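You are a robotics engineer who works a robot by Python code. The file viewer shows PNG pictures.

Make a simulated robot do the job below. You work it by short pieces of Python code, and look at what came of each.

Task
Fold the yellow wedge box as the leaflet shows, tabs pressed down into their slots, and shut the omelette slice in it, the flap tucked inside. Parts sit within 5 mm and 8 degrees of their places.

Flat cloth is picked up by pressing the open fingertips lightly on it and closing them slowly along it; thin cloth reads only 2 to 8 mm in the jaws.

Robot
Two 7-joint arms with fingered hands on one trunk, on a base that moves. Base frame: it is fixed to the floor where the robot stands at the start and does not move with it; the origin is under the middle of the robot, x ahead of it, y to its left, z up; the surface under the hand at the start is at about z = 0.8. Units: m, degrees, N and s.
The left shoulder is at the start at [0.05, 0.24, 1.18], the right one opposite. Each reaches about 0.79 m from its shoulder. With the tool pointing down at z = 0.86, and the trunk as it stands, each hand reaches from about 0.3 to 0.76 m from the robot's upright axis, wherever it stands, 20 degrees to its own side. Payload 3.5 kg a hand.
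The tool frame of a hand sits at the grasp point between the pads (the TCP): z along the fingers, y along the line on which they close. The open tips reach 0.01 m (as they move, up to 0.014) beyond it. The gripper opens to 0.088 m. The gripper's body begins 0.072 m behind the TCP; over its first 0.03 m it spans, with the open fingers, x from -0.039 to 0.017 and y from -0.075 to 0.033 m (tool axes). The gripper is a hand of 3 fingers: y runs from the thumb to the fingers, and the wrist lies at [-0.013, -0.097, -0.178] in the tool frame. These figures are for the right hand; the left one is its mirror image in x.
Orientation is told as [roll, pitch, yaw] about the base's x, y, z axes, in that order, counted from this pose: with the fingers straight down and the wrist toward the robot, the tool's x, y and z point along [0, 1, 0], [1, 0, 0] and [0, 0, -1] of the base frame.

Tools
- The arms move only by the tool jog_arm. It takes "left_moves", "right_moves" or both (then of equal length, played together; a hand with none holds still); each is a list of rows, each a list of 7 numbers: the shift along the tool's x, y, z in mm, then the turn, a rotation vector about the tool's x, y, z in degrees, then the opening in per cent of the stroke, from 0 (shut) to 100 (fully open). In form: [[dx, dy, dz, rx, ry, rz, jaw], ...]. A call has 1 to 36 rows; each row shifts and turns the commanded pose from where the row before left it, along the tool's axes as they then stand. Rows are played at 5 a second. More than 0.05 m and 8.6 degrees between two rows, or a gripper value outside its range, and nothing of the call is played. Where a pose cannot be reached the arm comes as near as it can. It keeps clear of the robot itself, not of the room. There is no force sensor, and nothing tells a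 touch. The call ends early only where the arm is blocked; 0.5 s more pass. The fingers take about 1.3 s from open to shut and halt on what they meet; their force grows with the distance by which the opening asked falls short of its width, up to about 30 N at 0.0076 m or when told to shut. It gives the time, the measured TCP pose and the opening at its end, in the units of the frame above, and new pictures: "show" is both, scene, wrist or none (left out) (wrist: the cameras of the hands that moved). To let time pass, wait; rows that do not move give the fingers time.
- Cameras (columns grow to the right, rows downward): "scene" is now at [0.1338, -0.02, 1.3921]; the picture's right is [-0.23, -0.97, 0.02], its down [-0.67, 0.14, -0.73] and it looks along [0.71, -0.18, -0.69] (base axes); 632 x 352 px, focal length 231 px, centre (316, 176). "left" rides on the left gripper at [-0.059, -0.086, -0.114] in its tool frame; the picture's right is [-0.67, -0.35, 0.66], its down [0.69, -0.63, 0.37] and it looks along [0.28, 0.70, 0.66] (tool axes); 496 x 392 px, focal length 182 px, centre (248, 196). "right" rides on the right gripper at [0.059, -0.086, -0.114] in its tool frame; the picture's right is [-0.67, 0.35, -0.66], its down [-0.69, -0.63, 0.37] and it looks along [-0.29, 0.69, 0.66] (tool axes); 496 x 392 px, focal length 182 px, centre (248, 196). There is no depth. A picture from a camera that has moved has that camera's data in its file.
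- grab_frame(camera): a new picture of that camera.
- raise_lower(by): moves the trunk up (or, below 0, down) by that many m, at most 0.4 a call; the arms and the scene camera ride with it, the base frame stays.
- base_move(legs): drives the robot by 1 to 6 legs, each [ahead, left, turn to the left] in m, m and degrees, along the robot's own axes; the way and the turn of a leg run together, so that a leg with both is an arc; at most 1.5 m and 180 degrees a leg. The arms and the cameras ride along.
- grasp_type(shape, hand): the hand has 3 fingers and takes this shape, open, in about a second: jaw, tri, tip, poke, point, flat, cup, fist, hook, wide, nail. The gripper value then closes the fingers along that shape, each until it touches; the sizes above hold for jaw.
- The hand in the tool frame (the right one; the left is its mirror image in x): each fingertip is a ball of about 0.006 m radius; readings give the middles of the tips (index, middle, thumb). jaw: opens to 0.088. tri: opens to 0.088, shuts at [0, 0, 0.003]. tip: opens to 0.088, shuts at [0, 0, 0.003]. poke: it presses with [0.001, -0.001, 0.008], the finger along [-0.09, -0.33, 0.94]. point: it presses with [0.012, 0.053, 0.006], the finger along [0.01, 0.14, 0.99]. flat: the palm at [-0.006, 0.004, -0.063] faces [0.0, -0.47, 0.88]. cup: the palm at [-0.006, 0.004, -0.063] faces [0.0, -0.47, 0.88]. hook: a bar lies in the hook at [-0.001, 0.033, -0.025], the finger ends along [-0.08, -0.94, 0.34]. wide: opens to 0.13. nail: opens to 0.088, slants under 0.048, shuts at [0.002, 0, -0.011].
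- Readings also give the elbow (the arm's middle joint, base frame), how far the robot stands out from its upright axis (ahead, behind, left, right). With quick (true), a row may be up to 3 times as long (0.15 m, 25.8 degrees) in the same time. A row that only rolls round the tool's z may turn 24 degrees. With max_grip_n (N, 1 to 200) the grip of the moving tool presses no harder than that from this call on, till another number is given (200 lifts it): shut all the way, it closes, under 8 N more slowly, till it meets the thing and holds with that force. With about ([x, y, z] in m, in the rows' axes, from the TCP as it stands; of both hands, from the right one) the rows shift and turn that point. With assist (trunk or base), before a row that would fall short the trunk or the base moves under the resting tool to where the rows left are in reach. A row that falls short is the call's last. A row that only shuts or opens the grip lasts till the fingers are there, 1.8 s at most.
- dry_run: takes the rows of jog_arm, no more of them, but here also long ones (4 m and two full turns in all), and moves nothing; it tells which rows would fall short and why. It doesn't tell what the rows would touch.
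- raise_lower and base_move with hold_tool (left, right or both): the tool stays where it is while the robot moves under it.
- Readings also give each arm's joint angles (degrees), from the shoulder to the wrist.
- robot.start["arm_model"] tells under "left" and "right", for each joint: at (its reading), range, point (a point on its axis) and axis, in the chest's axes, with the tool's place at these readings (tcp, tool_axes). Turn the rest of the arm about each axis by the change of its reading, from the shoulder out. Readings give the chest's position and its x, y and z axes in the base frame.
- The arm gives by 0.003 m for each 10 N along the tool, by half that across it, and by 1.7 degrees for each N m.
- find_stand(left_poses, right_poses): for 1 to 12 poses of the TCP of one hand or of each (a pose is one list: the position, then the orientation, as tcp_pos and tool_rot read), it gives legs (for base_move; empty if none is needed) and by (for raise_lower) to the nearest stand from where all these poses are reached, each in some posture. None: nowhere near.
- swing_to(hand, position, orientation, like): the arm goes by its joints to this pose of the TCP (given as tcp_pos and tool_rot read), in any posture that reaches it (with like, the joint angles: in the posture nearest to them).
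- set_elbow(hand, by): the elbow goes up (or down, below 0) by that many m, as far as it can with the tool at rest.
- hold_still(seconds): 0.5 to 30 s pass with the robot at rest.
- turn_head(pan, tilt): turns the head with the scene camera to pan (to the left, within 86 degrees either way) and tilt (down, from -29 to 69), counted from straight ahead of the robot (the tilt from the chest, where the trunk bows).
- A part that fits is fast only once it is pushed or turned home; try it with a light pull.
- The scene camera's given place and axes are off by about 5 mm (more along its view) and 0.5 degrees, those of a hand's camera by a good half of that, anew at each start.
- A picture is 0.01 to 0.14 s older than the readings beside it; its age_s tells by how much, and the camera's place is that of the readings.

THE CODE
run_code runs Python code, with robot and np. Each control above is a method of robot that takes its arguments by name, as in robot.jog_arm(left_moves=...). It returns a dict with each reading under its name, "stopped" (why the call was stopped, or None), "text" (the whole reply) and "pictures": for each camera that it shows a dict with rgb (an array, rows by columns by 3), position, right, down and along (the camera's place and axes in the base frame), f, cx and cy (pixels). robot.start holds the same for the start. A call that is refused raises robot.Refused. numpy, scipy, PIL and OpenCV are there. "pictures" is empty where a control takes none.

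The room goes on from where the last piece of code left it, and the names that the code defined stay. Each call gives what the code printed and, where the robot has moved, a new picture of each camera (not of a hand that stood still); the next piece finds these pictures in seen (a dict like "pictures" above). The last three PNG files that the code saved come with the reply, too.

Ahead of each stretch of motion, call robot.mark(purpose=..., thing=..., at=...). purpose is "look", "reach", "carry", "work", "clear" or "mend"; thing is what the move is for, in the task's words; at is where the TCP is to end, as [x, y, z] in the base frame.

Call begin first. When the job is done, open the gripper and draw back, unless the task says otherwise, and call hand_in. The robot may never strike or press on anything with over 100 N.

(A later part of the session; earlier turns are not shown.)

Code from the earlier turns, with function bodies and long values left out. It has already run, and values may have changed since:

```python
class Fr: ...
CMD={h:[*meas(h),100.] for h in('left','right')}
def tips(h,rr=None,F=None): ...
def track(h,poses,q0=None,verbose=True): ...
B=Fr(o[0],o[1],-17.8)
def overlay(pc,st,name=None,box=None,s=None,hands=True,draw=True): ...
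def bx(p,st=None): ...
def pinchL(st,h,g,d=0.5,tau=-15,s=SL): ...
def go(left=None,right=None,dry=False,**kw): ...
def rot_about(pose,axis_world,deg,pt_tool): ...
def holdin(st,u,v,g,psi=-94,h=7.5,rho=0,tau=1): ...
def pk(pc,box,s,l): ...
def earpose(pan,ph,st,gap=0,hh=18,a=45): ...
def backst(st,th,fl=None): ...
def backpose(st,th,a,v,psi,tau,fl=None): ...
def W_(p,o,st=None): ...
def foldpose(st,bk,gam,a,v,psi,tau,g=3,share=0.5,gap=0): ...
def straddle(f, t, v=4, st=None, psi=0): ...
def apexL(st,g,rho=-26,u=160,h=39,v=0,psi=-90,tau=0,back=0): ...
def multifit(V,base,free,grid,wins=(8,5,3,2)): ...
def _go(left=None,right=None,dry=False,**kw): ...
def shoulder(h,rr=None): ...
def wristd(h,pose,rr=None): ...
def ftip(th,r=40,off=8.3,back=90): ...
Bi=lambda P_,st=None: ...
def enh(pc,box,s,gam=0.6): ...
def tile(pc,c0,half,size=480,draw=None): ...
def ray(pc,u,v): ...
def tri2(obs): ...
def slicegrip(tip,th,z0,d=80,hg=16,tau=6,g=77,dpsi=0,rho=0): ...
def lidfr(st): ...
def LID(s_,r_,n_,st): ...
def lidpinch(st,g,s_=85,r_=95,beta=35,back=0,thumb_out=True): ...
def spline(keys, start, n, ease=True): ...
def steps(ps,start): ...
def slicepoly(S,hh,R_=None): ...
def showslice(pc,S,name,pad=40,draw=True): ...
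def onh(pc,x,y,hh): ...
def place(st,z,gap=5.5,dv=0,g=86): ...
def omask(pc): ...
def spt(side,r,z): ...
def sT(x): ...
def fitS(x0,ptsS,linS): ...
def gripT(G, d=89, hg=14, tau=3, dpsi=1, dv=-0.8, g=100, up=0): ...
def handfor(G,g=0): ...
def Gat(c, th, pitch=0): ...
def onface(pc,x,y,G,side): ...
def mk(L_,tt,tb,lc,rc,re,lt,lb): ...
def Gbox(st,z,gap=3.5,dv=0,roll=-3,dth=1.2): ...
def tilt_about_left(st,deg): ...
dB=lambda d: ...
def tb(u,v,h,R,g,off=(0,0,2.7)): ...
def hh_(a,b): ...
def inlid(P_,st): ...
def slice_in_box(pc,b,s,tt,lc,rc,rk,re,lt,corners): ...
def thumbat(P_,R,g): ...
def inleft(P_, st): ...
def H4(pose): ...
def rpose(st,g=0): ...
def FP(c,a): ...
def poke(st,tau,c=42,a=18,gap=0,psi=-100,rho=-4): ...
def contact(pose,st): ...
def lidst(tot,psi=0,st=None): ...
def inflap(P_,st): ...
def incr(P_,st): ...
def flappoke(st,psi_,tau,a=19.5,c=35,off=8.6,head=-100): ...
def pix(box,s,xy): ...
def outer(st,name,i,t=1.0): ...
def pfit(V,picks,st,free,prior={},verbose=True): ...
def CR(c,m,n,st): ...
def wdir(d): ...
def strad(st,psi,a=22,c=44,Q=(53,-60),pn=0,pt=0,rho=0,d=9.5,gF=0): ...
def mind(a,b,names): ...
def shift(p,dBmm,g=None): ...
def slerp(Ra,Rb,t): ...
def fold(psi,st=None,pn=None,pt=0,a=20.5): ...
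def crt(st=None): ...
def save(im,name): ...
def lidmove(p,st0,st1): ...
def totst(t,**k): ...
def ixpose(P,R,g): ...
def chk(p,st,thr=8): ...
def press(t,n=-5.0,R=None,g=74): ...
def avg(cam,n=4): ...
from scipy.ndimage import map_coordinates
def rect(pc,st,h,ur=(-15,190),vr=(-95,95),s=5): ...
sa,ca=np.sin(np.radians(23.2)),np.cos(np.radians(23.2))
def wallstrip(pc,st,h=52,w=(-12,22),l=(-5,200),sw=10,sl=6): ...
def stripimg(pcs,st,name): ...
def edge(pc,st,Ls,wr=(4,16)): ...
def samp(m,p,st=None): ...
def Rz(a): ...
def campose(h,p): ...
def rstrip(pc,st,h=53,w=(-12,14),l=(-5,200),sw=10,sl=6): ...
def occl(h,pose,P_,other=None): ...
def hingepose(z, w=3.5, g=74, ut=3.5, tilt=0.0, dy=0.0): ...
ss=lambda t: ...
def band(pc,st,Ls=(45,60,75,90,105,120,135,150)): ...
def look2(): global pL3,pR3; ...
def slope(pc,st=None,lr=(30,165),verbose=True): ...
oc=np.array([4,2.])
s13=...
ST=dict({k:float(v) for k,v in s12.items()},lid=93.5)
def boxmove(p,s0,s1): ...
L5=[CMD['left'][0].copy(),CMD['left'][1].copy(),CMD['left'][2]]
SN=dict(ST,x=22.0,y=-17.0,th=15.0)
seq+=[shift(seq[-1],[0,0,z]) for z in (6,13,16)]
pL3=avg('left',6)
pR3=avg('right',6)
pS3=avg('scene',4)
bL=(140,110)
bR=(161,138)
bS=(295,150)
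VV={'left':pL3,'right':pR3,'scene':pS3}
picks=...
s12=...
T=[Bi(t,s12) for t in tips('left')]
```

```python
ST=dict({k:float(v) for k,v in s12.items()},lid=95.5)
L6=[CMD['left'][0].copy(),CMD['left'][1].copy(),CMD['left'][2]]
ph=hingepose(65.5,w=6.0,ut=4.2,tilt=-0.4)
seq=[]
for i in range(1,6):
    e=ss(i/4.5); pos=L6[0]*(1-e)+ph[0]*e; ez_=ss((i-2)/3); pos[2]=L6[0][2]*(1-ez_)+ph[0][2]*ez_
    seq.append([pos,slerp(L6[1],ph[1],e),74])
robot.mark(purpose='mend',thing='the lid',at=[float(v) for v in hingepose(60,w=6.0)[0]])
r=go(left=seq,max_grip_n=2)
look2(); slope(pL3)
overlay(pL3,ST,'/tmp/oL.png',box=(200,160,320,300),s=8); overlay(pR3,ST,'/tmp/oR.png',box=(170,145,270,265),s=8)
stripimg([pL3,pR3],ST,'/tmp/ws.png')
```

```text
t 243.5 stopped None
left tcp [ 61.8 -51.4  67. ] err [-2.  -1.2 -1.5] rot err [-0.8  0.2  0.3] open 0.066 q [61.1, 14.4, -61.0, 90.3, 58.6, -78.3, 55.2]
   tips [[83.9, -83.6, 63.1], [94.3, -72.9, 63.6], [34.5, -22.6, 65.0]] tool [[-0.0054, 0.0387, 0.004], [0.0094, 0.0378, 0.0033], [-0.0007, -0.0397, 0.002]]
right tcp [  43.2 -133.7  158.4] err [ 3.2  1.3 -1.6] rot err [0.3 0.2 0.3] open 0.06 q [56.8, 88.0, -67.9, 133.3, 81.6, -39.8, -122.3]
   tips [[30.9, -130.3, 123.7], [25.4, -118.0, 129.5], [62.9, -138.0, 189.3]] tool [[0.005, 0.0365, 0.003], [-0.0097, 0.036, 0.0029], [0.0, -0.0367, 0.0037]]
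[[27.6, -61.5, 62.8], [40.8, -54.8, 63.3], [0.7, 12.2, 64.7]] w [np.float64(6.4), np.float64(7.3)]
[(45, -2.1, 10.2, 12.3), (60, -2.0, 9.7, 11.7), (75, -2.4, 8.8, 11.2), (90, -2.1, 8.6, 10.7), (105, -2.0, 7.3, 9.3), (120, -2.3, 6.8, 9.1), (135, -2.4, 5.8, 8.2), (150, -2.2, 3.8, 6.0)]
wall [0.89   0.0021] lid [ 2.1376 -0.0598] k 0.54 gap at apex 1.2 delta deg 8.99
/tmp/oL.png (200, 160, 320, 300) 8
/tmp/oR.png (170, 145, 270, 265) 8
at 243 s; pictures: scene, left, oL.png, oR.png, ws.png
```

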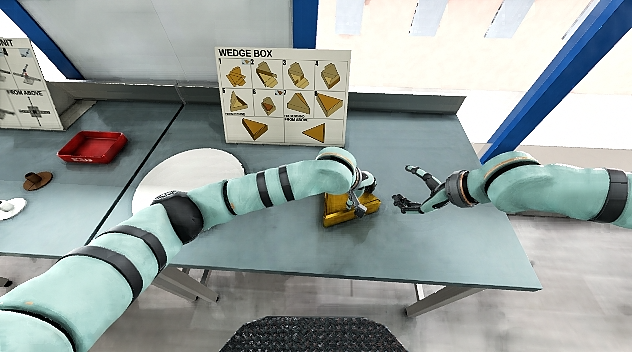

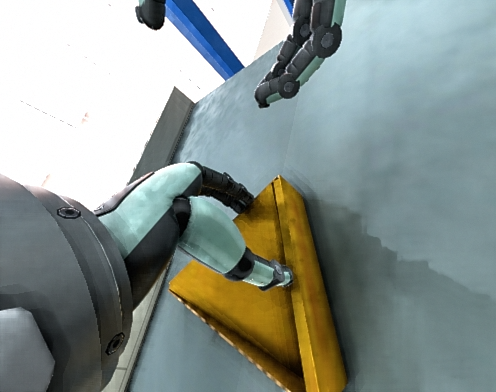

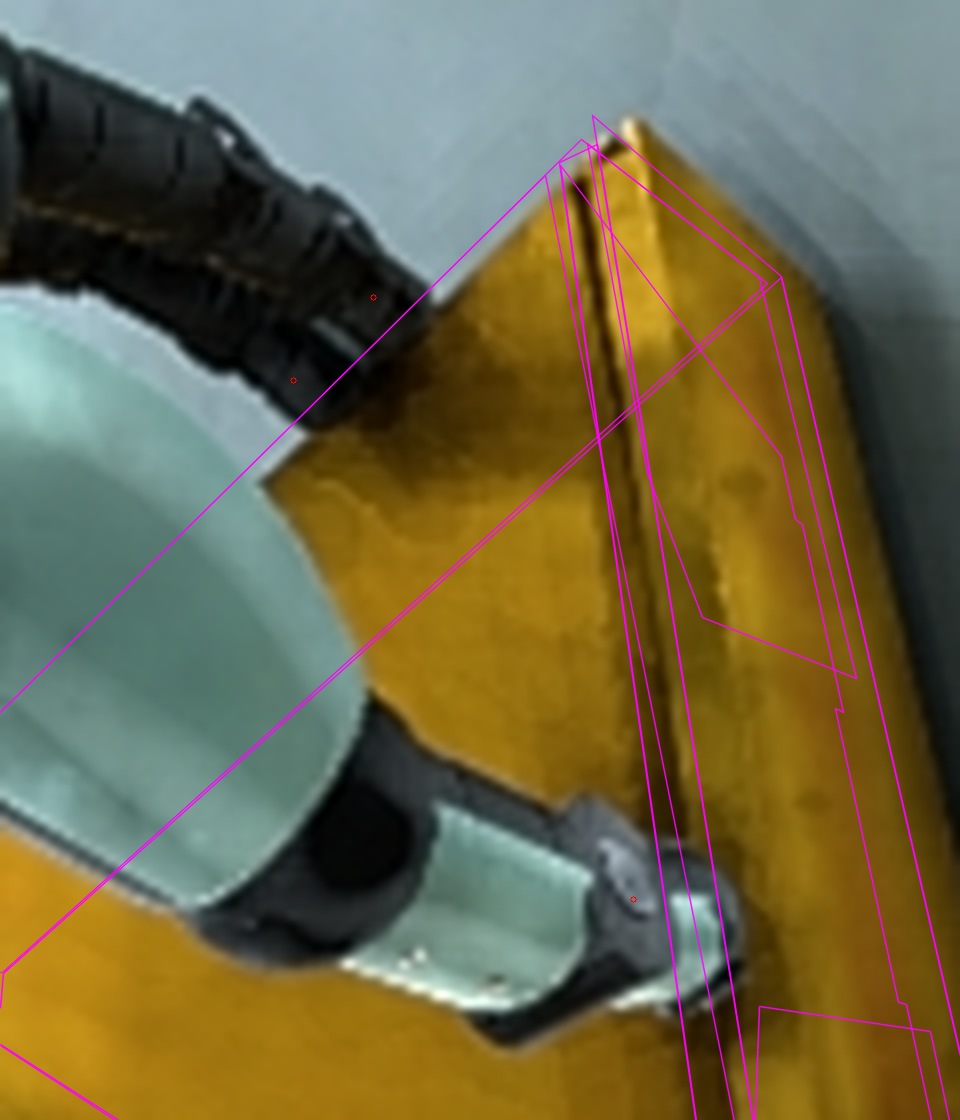

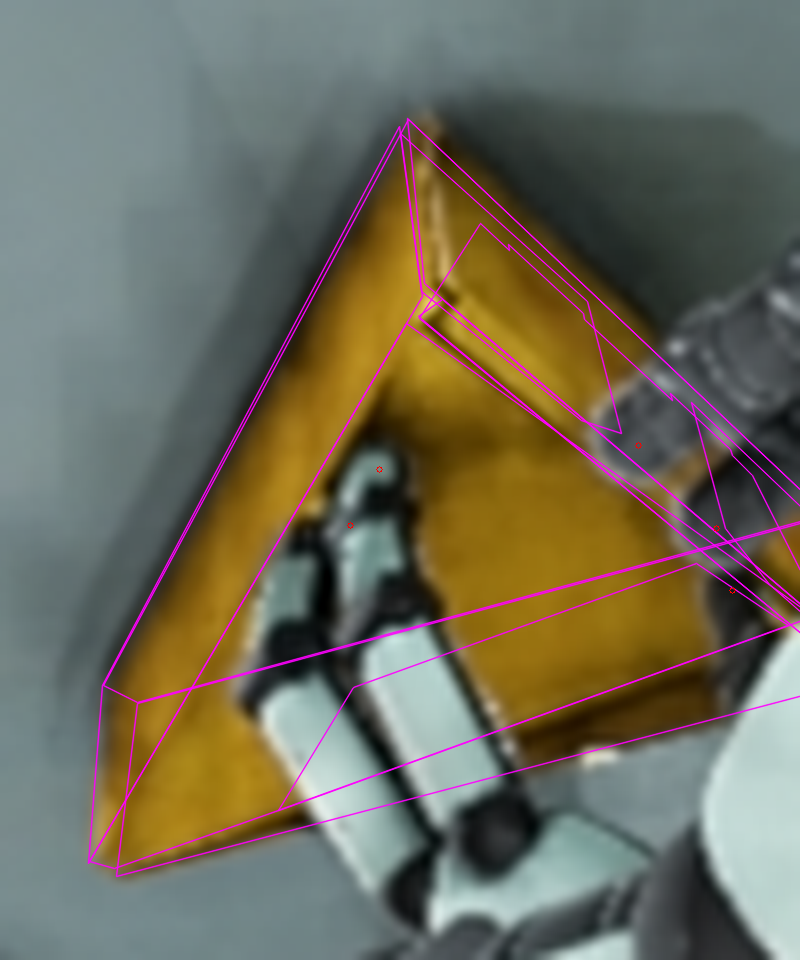

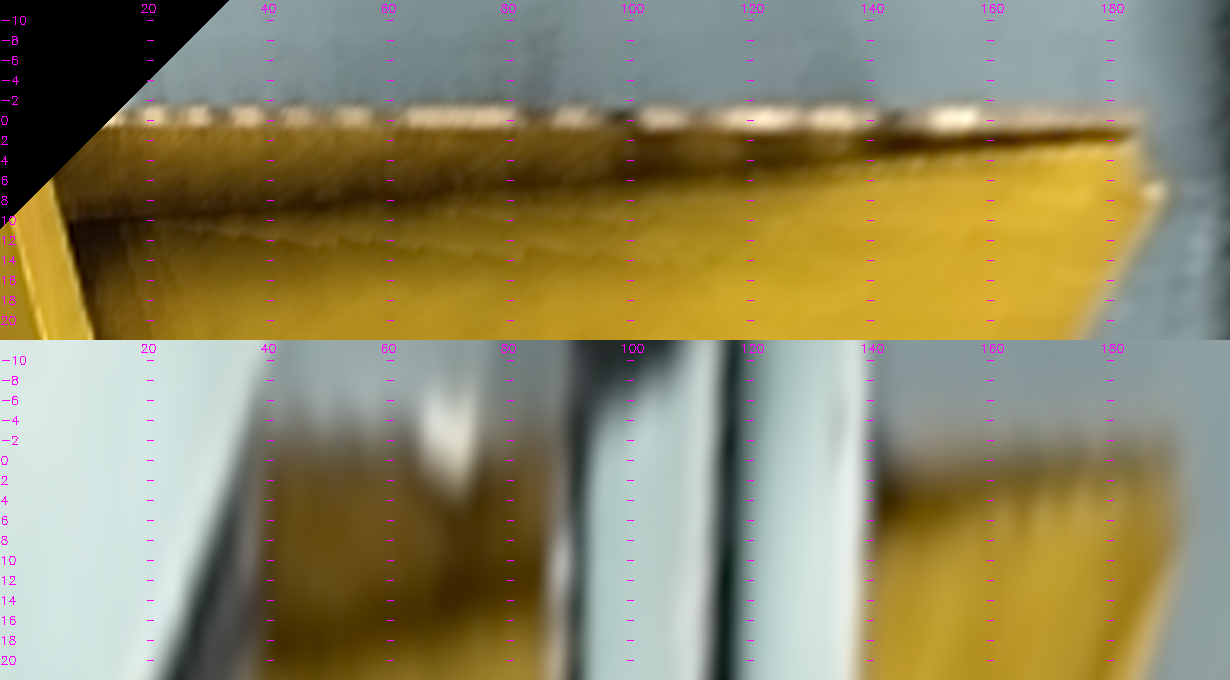

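```python
HP=dict(w=7.3,ut=6.2,tilt=-0.4)
seq=[hingepose(z,**HP) for z in (62,58,55.5)]
seq+=[hingepose(55.5,g=77.8,**HP),hingepose(55.5,g=81.6,**HP),hingepose(55.5,g=81.6,**HP)]
r=go(left=seq,max_grip_n=30)
pLa=pL3
look2(); slope(pL3)
stripimg([pLa,pL3,pR3],ST,'/tmp/ws.png')
overlay(pL3,ST,'/tmp/oL.png',box=(150,150,360,392),s=4); overlay(pR3,ST,'/tmp/oR.png',box=(170,145,280,265),s=8)
```

```text
t 245.0 stopped None
left tcp [ 65.  -50.3  63.1] err [-2.1 -0.4  4.6] rot err [-0.9 -0.   0.2] open 0.0729 q [60.9, 14.1, -61.0, 88.9, 57.8, -76.8, 54.0]
   tips [[89.6, -84.2, 59.8], [99.0, -73.4, 59.8], [36.3, -19.3, 59.3]] tool [[-0.0047, 0.0416, 0.0036], [0.0095, 0.04, 0.0034], [-0.0003, -0.0423, 0.0036]]
right tcp [  41.9 -133.5  158.7] err [ 1.9  1.5 -1.3] rot err [0.3 0.2 0.1] open 0.06 q [56.7, 88.0, -67.9, 133.1, 81.7, -39.7, -122.5]
   tips [[29.7, -130.1, 124.0], [24.2, -117.8, 129.8], [61.5, -137.9, 189.6]] tool [[0.005, 0.0365, 0.003], [-0.0097, 0.036, 0.0029], [0.0, -0.0367, 0.0037]]
[[32.8, -63.9, 59.5], [45.2, -56.8, 59.5], [3.5, 14.8, 59.0]] w [np.float64(2.1), np.float64(3.8)]
[(45, -2.2, 10.1, 12.3), (60, -2.1, 9.6, 11.7), (75, -2.2, 8.9, 11.1), (90, -2.4, 8.5, 10.9), (105, -2.3, 7.7, 10.0), (120, -2.2, 6.8, 9.0), (135, -2.2, 6.2, 8.4), (150, -2.2, 5.4, 7.6)]
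wall [1.2065 0.0059] lid [ 3.94   -0.0427] k 0.56 gap at apex 2.7 delta deg 6.91
/tmp/oL.png (150, 150, 360, 392) 4
/tmp/oR.png (170, 145, 280, 265) 8
at 245 s; pictures: scene, left, ws.png, oL.png, oR.png
```

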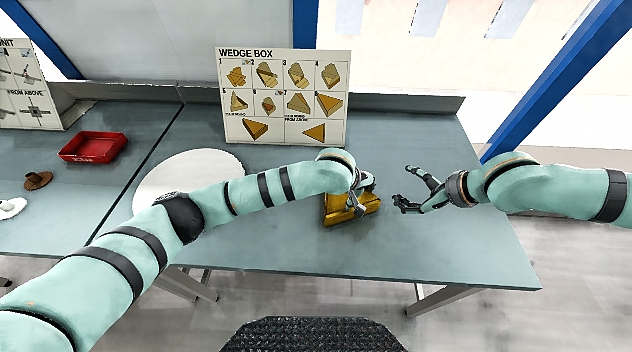

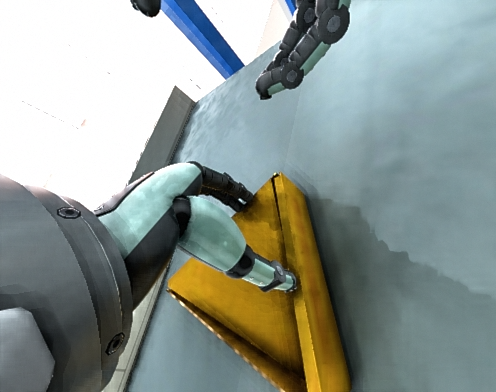

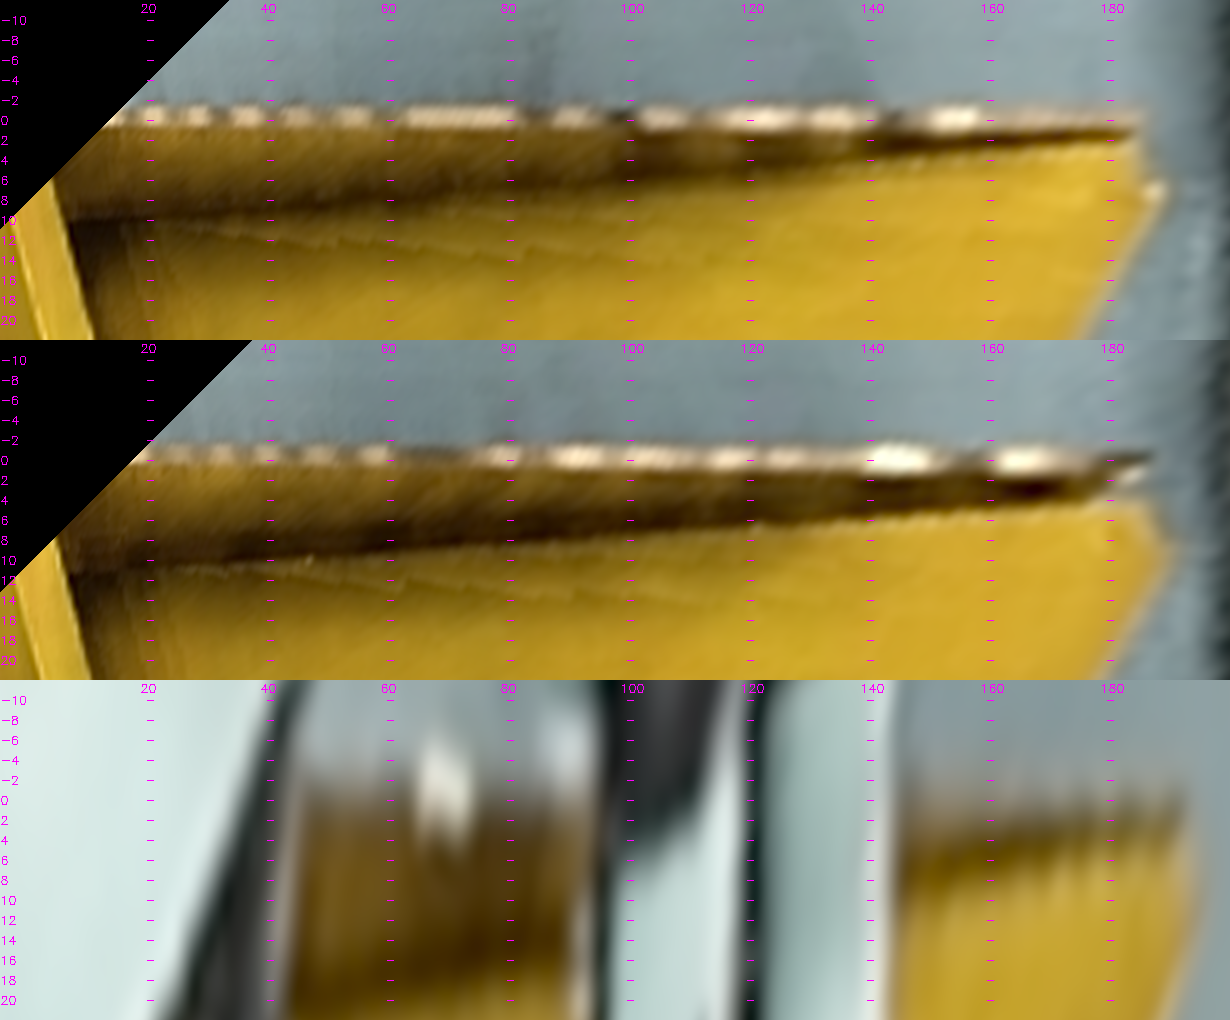

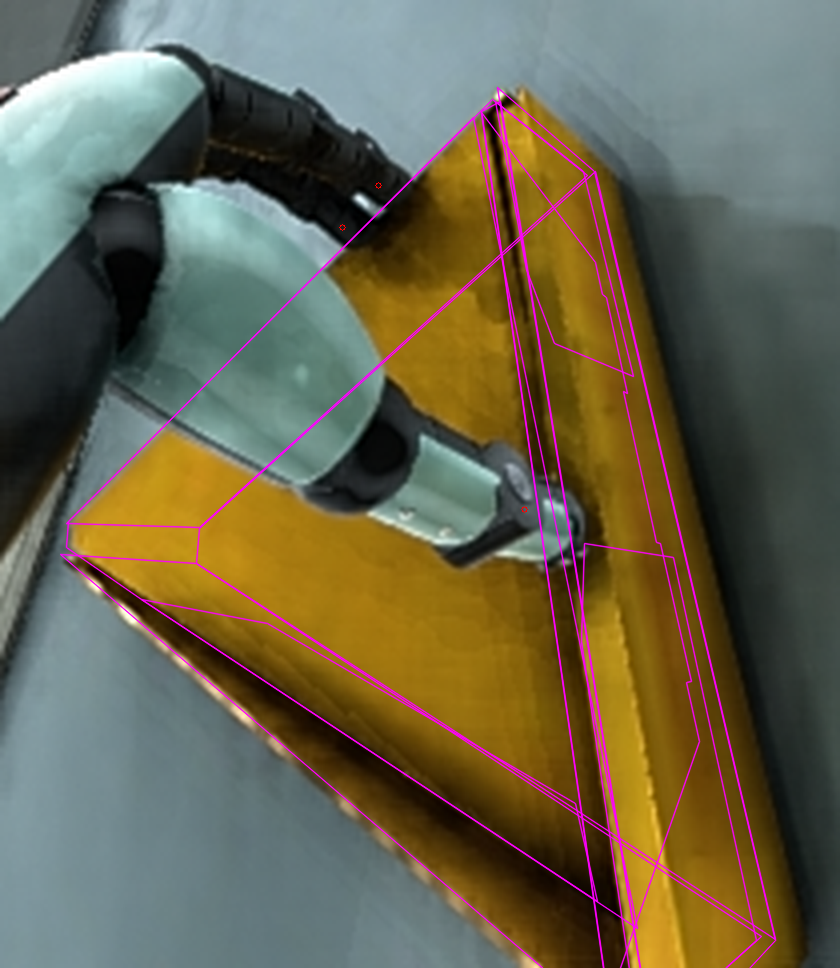

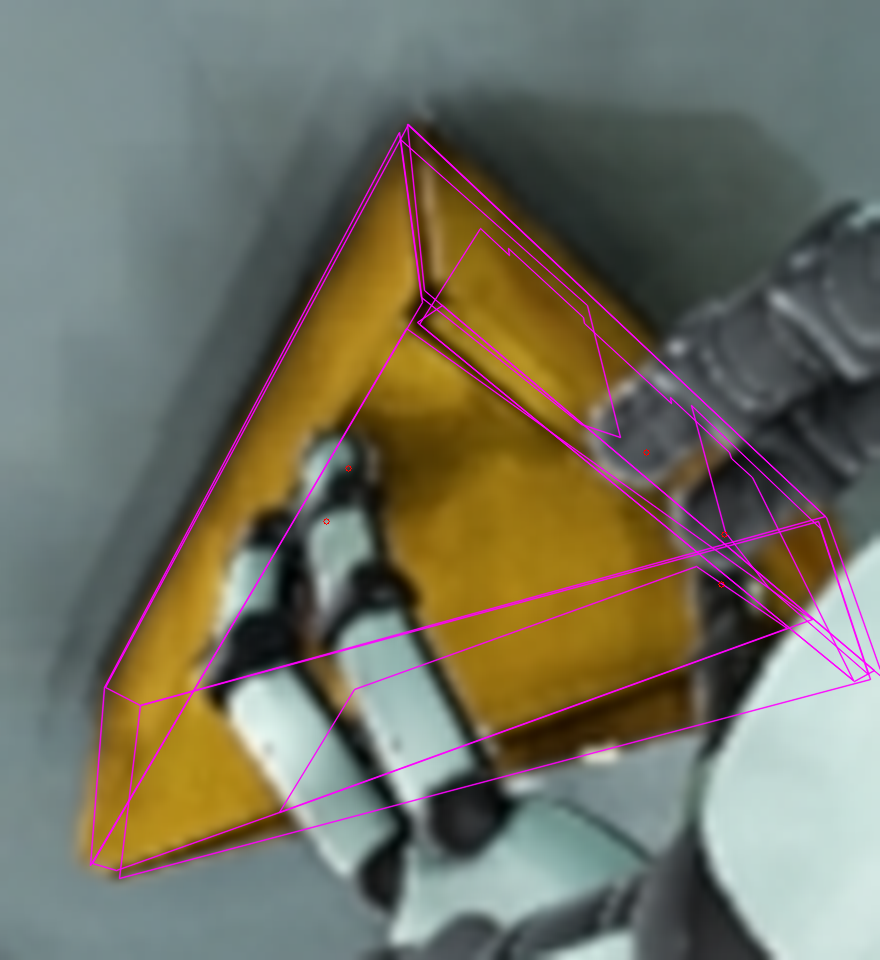

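```python
seq=[hingepose(55.5,g=85.4,**HP)]*2
r=go(left=seq)
pLb=pL3; pRb=pR3
look2(); slope(pL3)
stripimg([pLb,pL3,pR3],ST,'/tmp/ws.png')
overlay(pL3,ST,'/tmp/oL.png',box=(150,150,360,392),s=4); overlay(pR3,ST,'/tmp/oR.png',box=(170,145,280,265),s=8)
```

```text
t 245.9 stopped None
left tcp [ 66.8 -50.8  61.7] err [-1.5  0.3  3.2] rot err [-0.8  0.2  0.1] open 0.0801 q [61.1, 13.8, -61.1, 88.2, 58.3, -76.8, 53.7]
   tips [[92.3, -85.5, 58.0], [103.4, -78.6, 58.1], [37.4, -17.4, 58.6]] tool [[-0.0045, 0.0429, 0.0038], [0.0084, 0.0452, 0.0035], [0.0008, -0.0444, 0.0031]]
right tcp [  42.1 -133.8  158.8] err [ 2.1  1.2 -1.2] rot err [0.3 0.2 0.1] open 0.06 q [56.7, 88.0, -67.9, 133.3, 81.5, -39.8, -122.2]
   tips [[29.9, -130.4, 124.1], [24.3, -118.0, 129.9], [61.7, -138.1, 189.7]] tool [[0.005, 0.0365, 0.003], [-0.0097, 0.036, 0.0029], [0.0, -0.0367, 0.0037]]
[[34.9, -66.1, 57.7], [47.6, -63.1, 57.8], [5.2, 16.2, 58.3]] w [np.float64(-0.7), np.float64(-3.0)]
[(45, 0.1, 12.3, 12.2), (60, -0.1, 11.7, 11.8), (75, -0.5, 10.9, 11.4), (90, -0.5, 10.4, 10.9), (105, -0.1, 9.9, 10.0), (120, -0.0, 8.7, 8.7), (135, 0.3, 8.1, 7.8), (150, -0.3, 7.2, 7.5)]
wall [2.7438e+00 2.3000e-03] lid [ 5.6539 -0.0459] k 0.59 gap at apex 2.9 delta deg 6.52
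/tmp/oL.png (150, 150, 360, 392) 4
/tmp/oR.png (170, 145, 280, 265) 8
at 246 s; pictures: scene, left, ws.png, oL.png, oR.png
```

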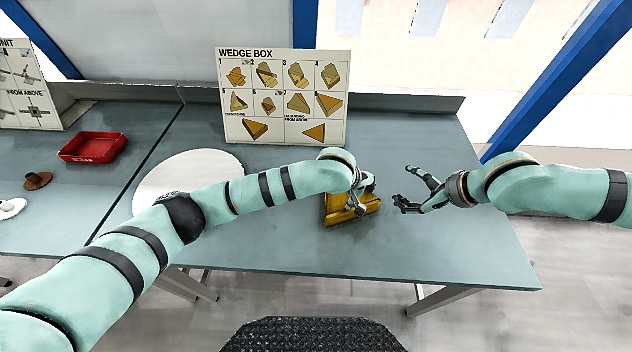

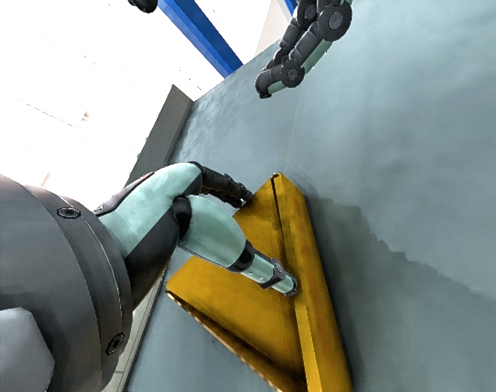

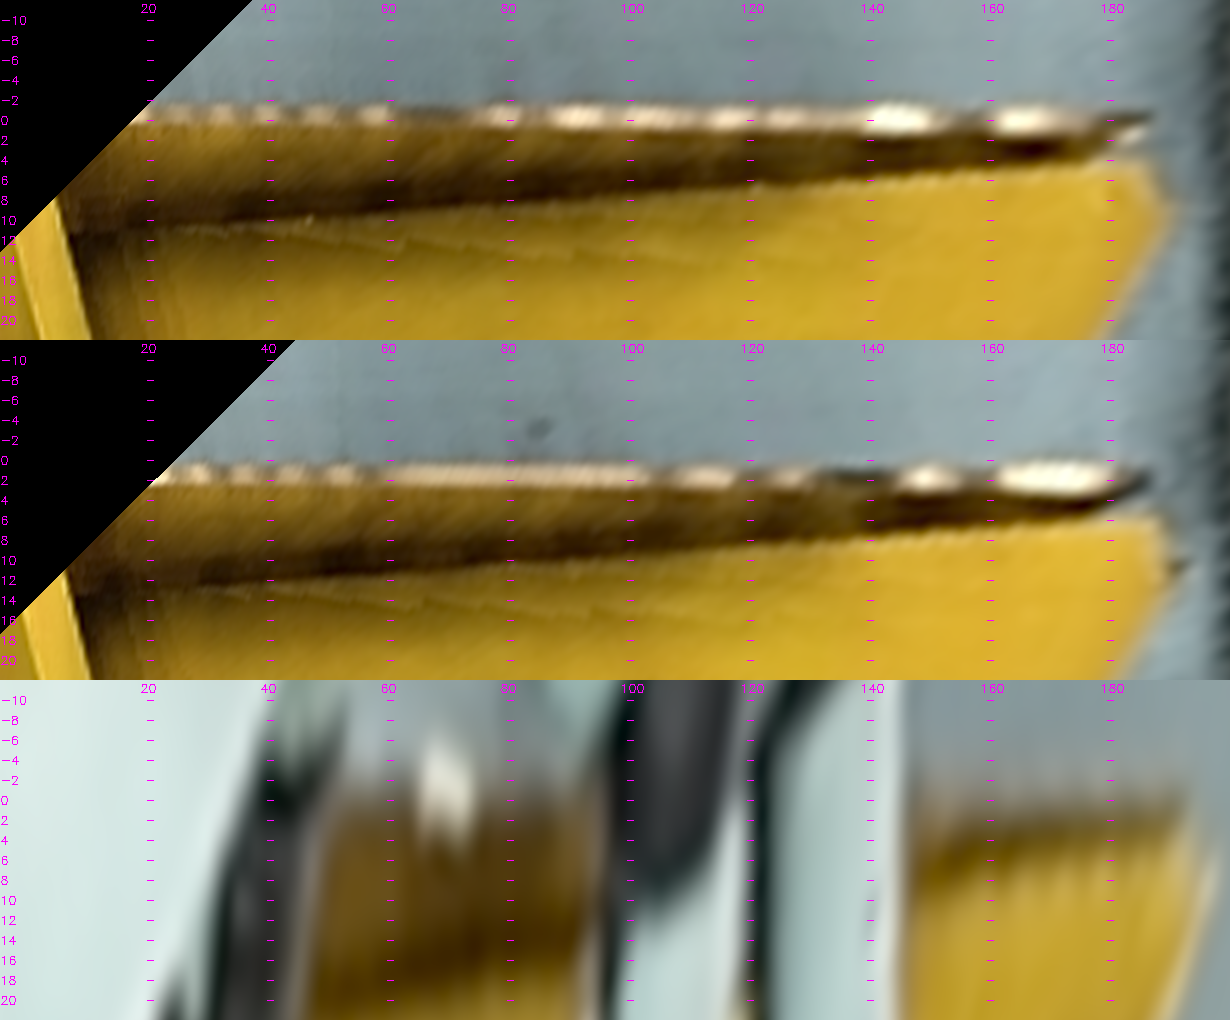

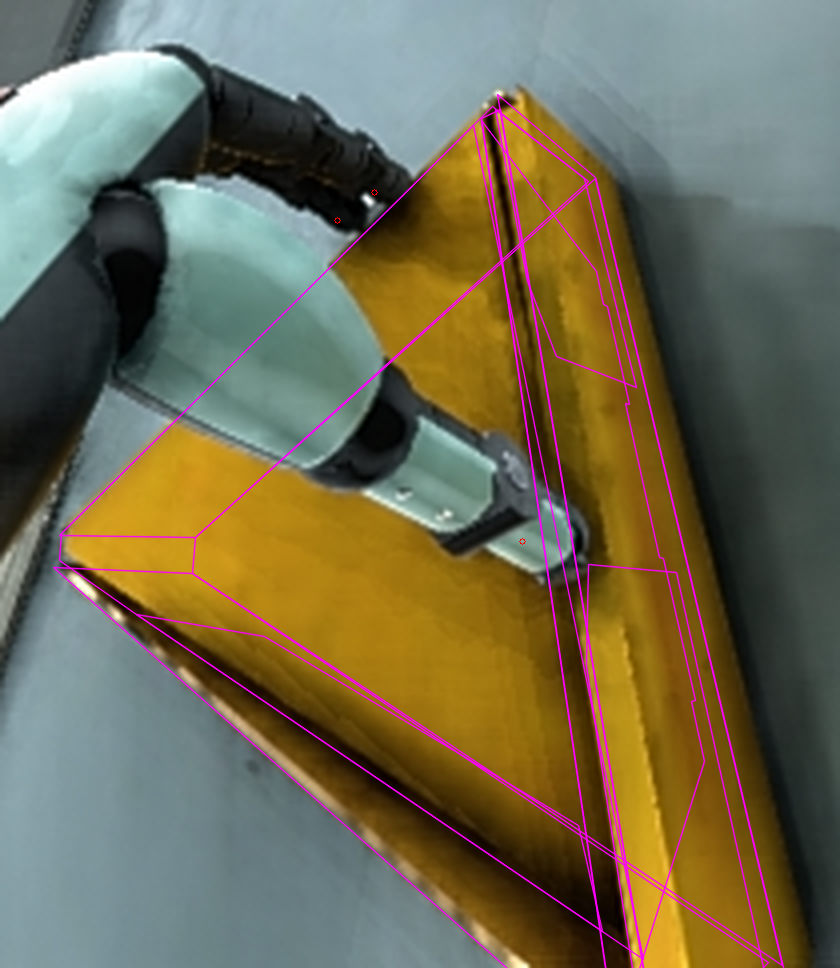

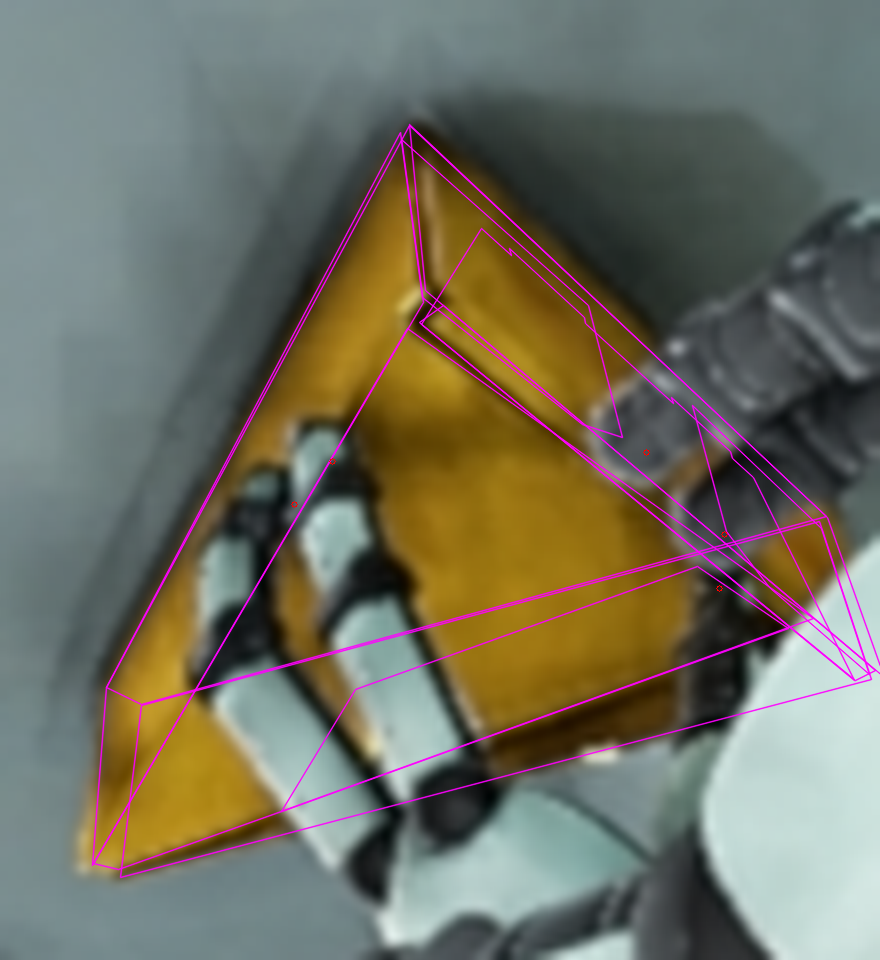

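```python
HP2=dict(w=5.8,ut=5.6,tilt=-0.4)
seq=[hingepose(61,g=85.4,**HP),hingepose(65,g=85.4,**HP),hingepose(66,g=74,**HP2),hingepose(66,g=74,**HP2)]
r=go(left=seq)
pLb=pL3; pRb=pR3
look2(); slope(pL3)
stripimg([pLb,pL3,pR3],ST,'/tmp/ws.png')
overlay(pR3,ST,'/tmp/oR.png',box=(170,145,280,265),s=8)
```

```text
t 247.1 stopped None
left tcp [ 63.7 -49.5  70.1] err [-1.2 -0.2  1.1] rot err [-0.8  0.2  0.2] open 0.0677 q [61.2, 14.6, -60.7, 90.3, 59.0, -78.4, 54.9]
   tips [[84.5, -80.7, 66.3], [96.6, -71.1, 66.6], [39.2, -21.0, 67.2]] tool [[-0.0056, 0.037, 0.0039], [0.0098, 0.0381, 0.0034], [0.0012, -0.0376, 0.0028]]
right tcp [  43.3 -135.   159.1] err [ 3.3  0.  -0.9] rot err [0.3 0.2 0.1] open 0.06 q [56.7, 88.0, -67.9, 133.3, 81.5, -39.7, -122.2]
   tips [[31.0, -131.5, 124.4], [25.5, -119.2, 130.2], [62.9, -139.3, 190.0]] tool [[0.005, 0.0365, 0.003], [-0.0097, 0.036, 0.0029], [0.0, -0.0367, 0.0037]]
[[29.1, -58.9, 66.0], [43.7, -53.8, 66.3], [5.8, 12.2, 66.9]] w [np.float64(8.2), np.float64(7.1)]
[(45, -1.4, 10.7, 12.1), (60, -1.4, 10.2, 11.6), (75, -1.4, 9.5, 10.9), (90, -1.6, 9.1, 10.7), (105, -1.5, 8.5, 10.0), (120, -1.4, 7.5, 8.9), (135, -1.5, 6.8, 8.3), (150, -0.8, 6.1, 6.9)]
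wall [1.4255e+00 4.0000e-04] lid [ 4.549  -0.0423] k 0.53 gap at apex 3.1 delta deg 6.43
/tmp/oR.png (170, 145, 280, 265) 8
at 247 s; pictures: scene, left, ws.png, oR.png
```

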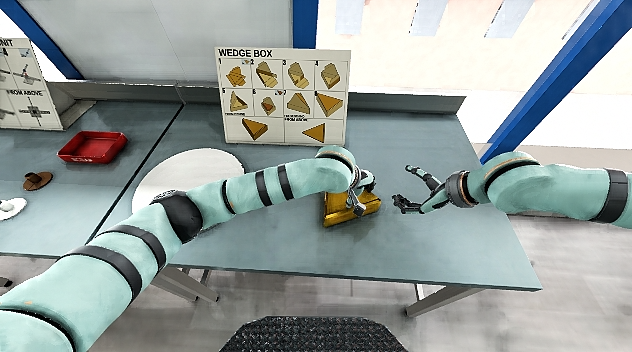

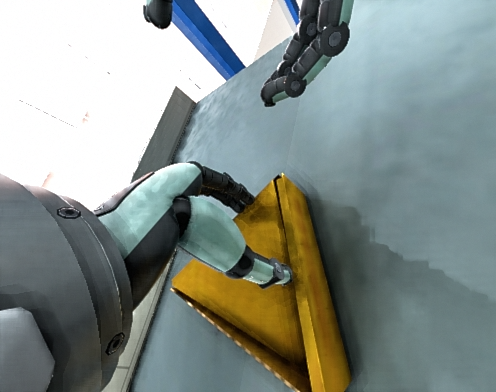

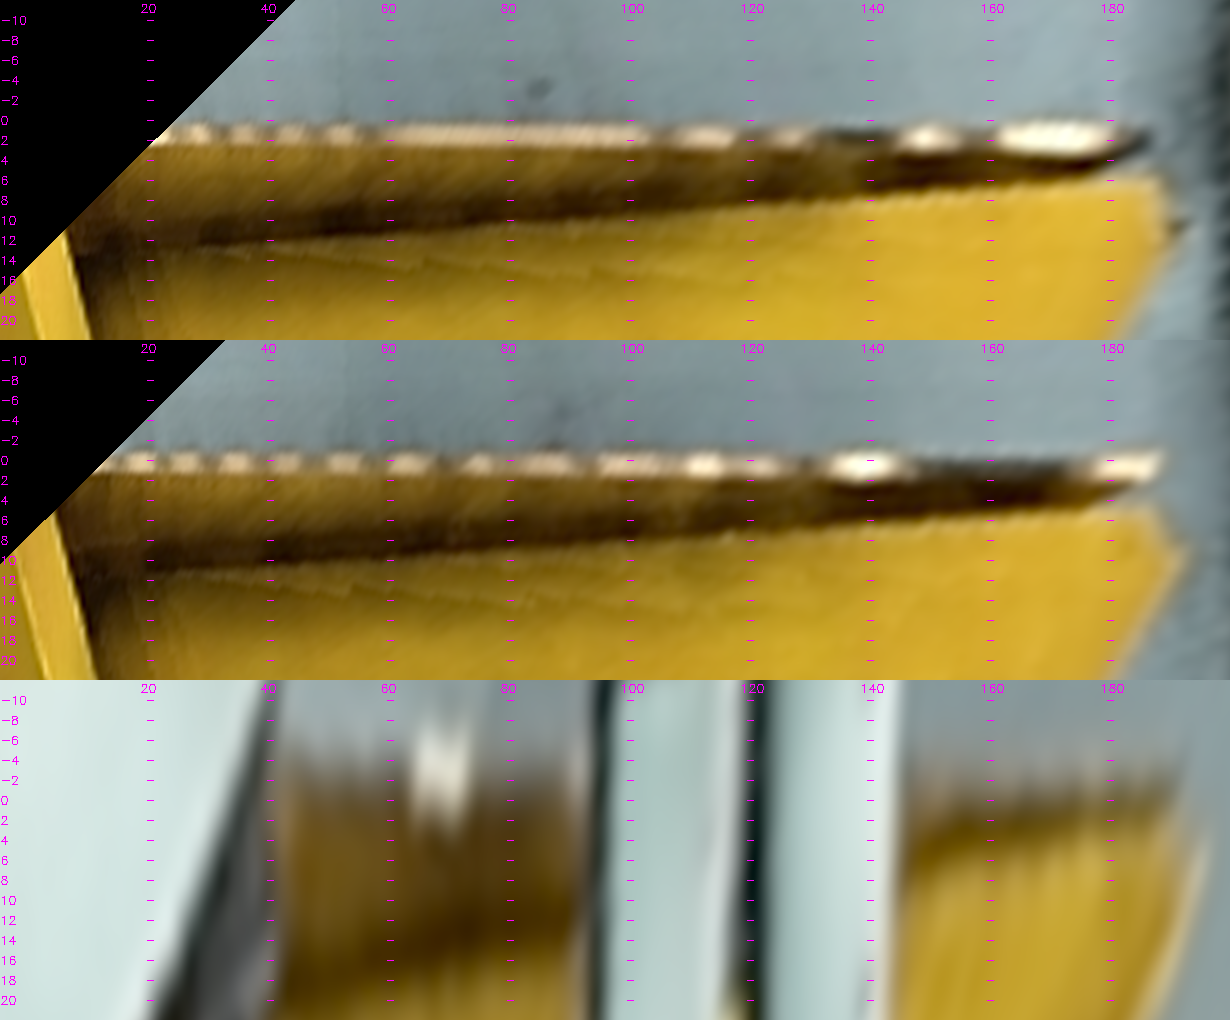

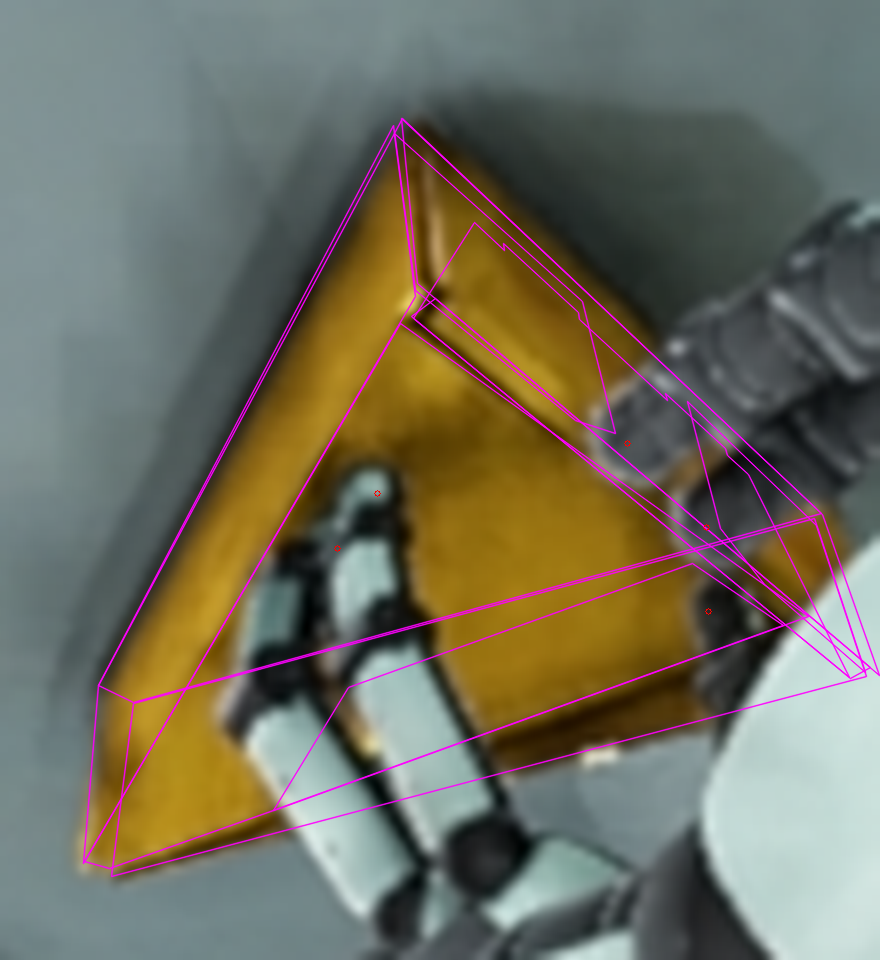

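```python
def meas_lid(pc,st=None,name=None,lr=(25,170)):
    from scipy.ndimage import gaussian_filter
    st=ST if st is None else st
    ls,ws,im=wallstrip(pc,st,w=(-10,22),sl=1)
    g=gaussian_filter(im,(3,1.5,0)); lg=np.log(np.clip(g[...,0],0,None)+15); d=np.gradient(lg,axis=0); db=np.gradient(np.log(np.clip(g[...,2],0,None)+15),axis=0)
    m=(ls>=lr[0])&(ls<=lr[1]); J=np.where(m)[0]
    def hough(M,a_rng,b_rng,lo=None):
        best=(-1e9,0,0)
        for b in b_rng:
            W=a_rng[:,None]+b*(ls[J]-185)[None]
            sc=map_coordinates(M,[(W-ws[0])*10,np.broadcast_to(J,W.shape)],order=1,mode='constant').mean(1)
            i=sc.argmax()
            if sc[i]>best[0]: best=(sc[i],a_rng[i],b)
        return best
    w_=hough(-db,np.arange(-5,9,0.05),np.arange(-0.03,0.03,0.0005))
    e_=hough(d,np.arange(w_[1]+0.3,w_[1]+7,0.05),np.arange(w_[2]-0.09,w_[2]+0.04,0.0005))
    cb=Bi(B.l(pc['position']),st); k=(73.8-(cb[0]*sa+cb[1]*ca))/(cb[2]-52)
    sl_=-(e_[2]-w_[2]); dl=np.degrees(sl_/k/0.724)
    print(f'k {k:.2f} wall {w_[1]:.1f},{w_[2]:.4f} gap@apex {e_[1]-w_[1]:.2f} slope {sl_:.4f} delta {dl:.2f}')
    return dl
for pc in (pLa,pLb,pL3): meas_lid(pc)
HP3=dict(w=6.3,ut=5.0,tilt=-0.4)
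pLc=pL3; pRc=pR3
r=go(left=[hingepose(64,g=78.6,**HP3),hingepose(61.5,g=78.6,**HP3),hingepose(58,g=78.6,**HP3),hingepose(55.5,g=78.6,**HP3),hingepose(55.5,g=74,**HP3),hingepose(55.5,g=74,**HP3)],max_grip_n=5)
look2(); meas_lid(pL3)
stripimg([pLc,pL3,pR3],ST,'/tmp/ws.png')
overlay(pL3,ST,'/tmp/oL.png',box=(150,150,360,392),s=4); overlay(pR3,ST,'/tmp/oR.png',box=(170,145,280,265),s=8)
```

```text
k 0.54 wall 1.6,0.0050 gap@apex 0.30 slope 0.0570 delta 8.28
k 0.59 wall 3.6,0.0075 gap@apex 1.60 slope 0.0550 delta 7.43
k 0.53 wall 2.3,0.0050 gap@apex 1.75 slope 0.0495 delta 7.45
t 248.8 stopped None
left tcp [ 63.9 -49.8  63.2] err [-0.4 -0.5  4.7] rot err [-0.5  0.5  0.2] open 0.0616 q [60.9, 14.0, -61.1, 89.2, 58.4, -77.7, 54.4]
   tips [[84.5, -80.2, 59.2], [95.4, -70.7, 59.9], [37.8, -21.7, 61.0]] tool [[-0.0053, 0.0364, 0.0039], [0.0092, 0.0367, 0.003], [-0.0003, -0.0383, 0.0024]]
right tcp [  42.8 -134.7  159.1] err [ 2.8  0.3 -0.9] rot err [0.3 0.2 0.1] open 0.06 q [56.7, 87.9, -67.9, 133.2, 81.6, -39.7, -122.4]
   tips [[30.5, -131.3, 124.4], [25.0, -118.9, 130.2], [62.4, -139.1, 190.0]] tool [[0.005, 0.0365, 0.003], [-0.0097, 0.036, 0.0029], [0.0, -0.0367, 0.0037]]
[[29.3, -58.5, 58.9], [42.7, -53.1, 59.6], [4.2, 12.0, 60.7]] w [np.float64(8.5), np.float64(8.2)]
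[(45, -1.3, 11.0, 12.3), (60, -1.2, 10.5, 11.7), (75, -1.3, 9.9, 11.2), (90, -1.6, 9.3, 10.9), (105, -1.5, 8.6, 10.1), (120, -1.5, 7.7, 9.2), (135, -1.7, 6.8, 8.5), (150, -1.3, 6.1, 7.4)]
k 0.56 wall 2.5,0.0065 gap@apex 1.60 slope 0.0530 delta 7.46
/tmp/oL.png (150, 150, 360, 392) 4
/tmp/oR.png (170, 145, 280, 265) 8
at 249 s; pictures: scene, left, ws.png, oL.png, oR.png
```

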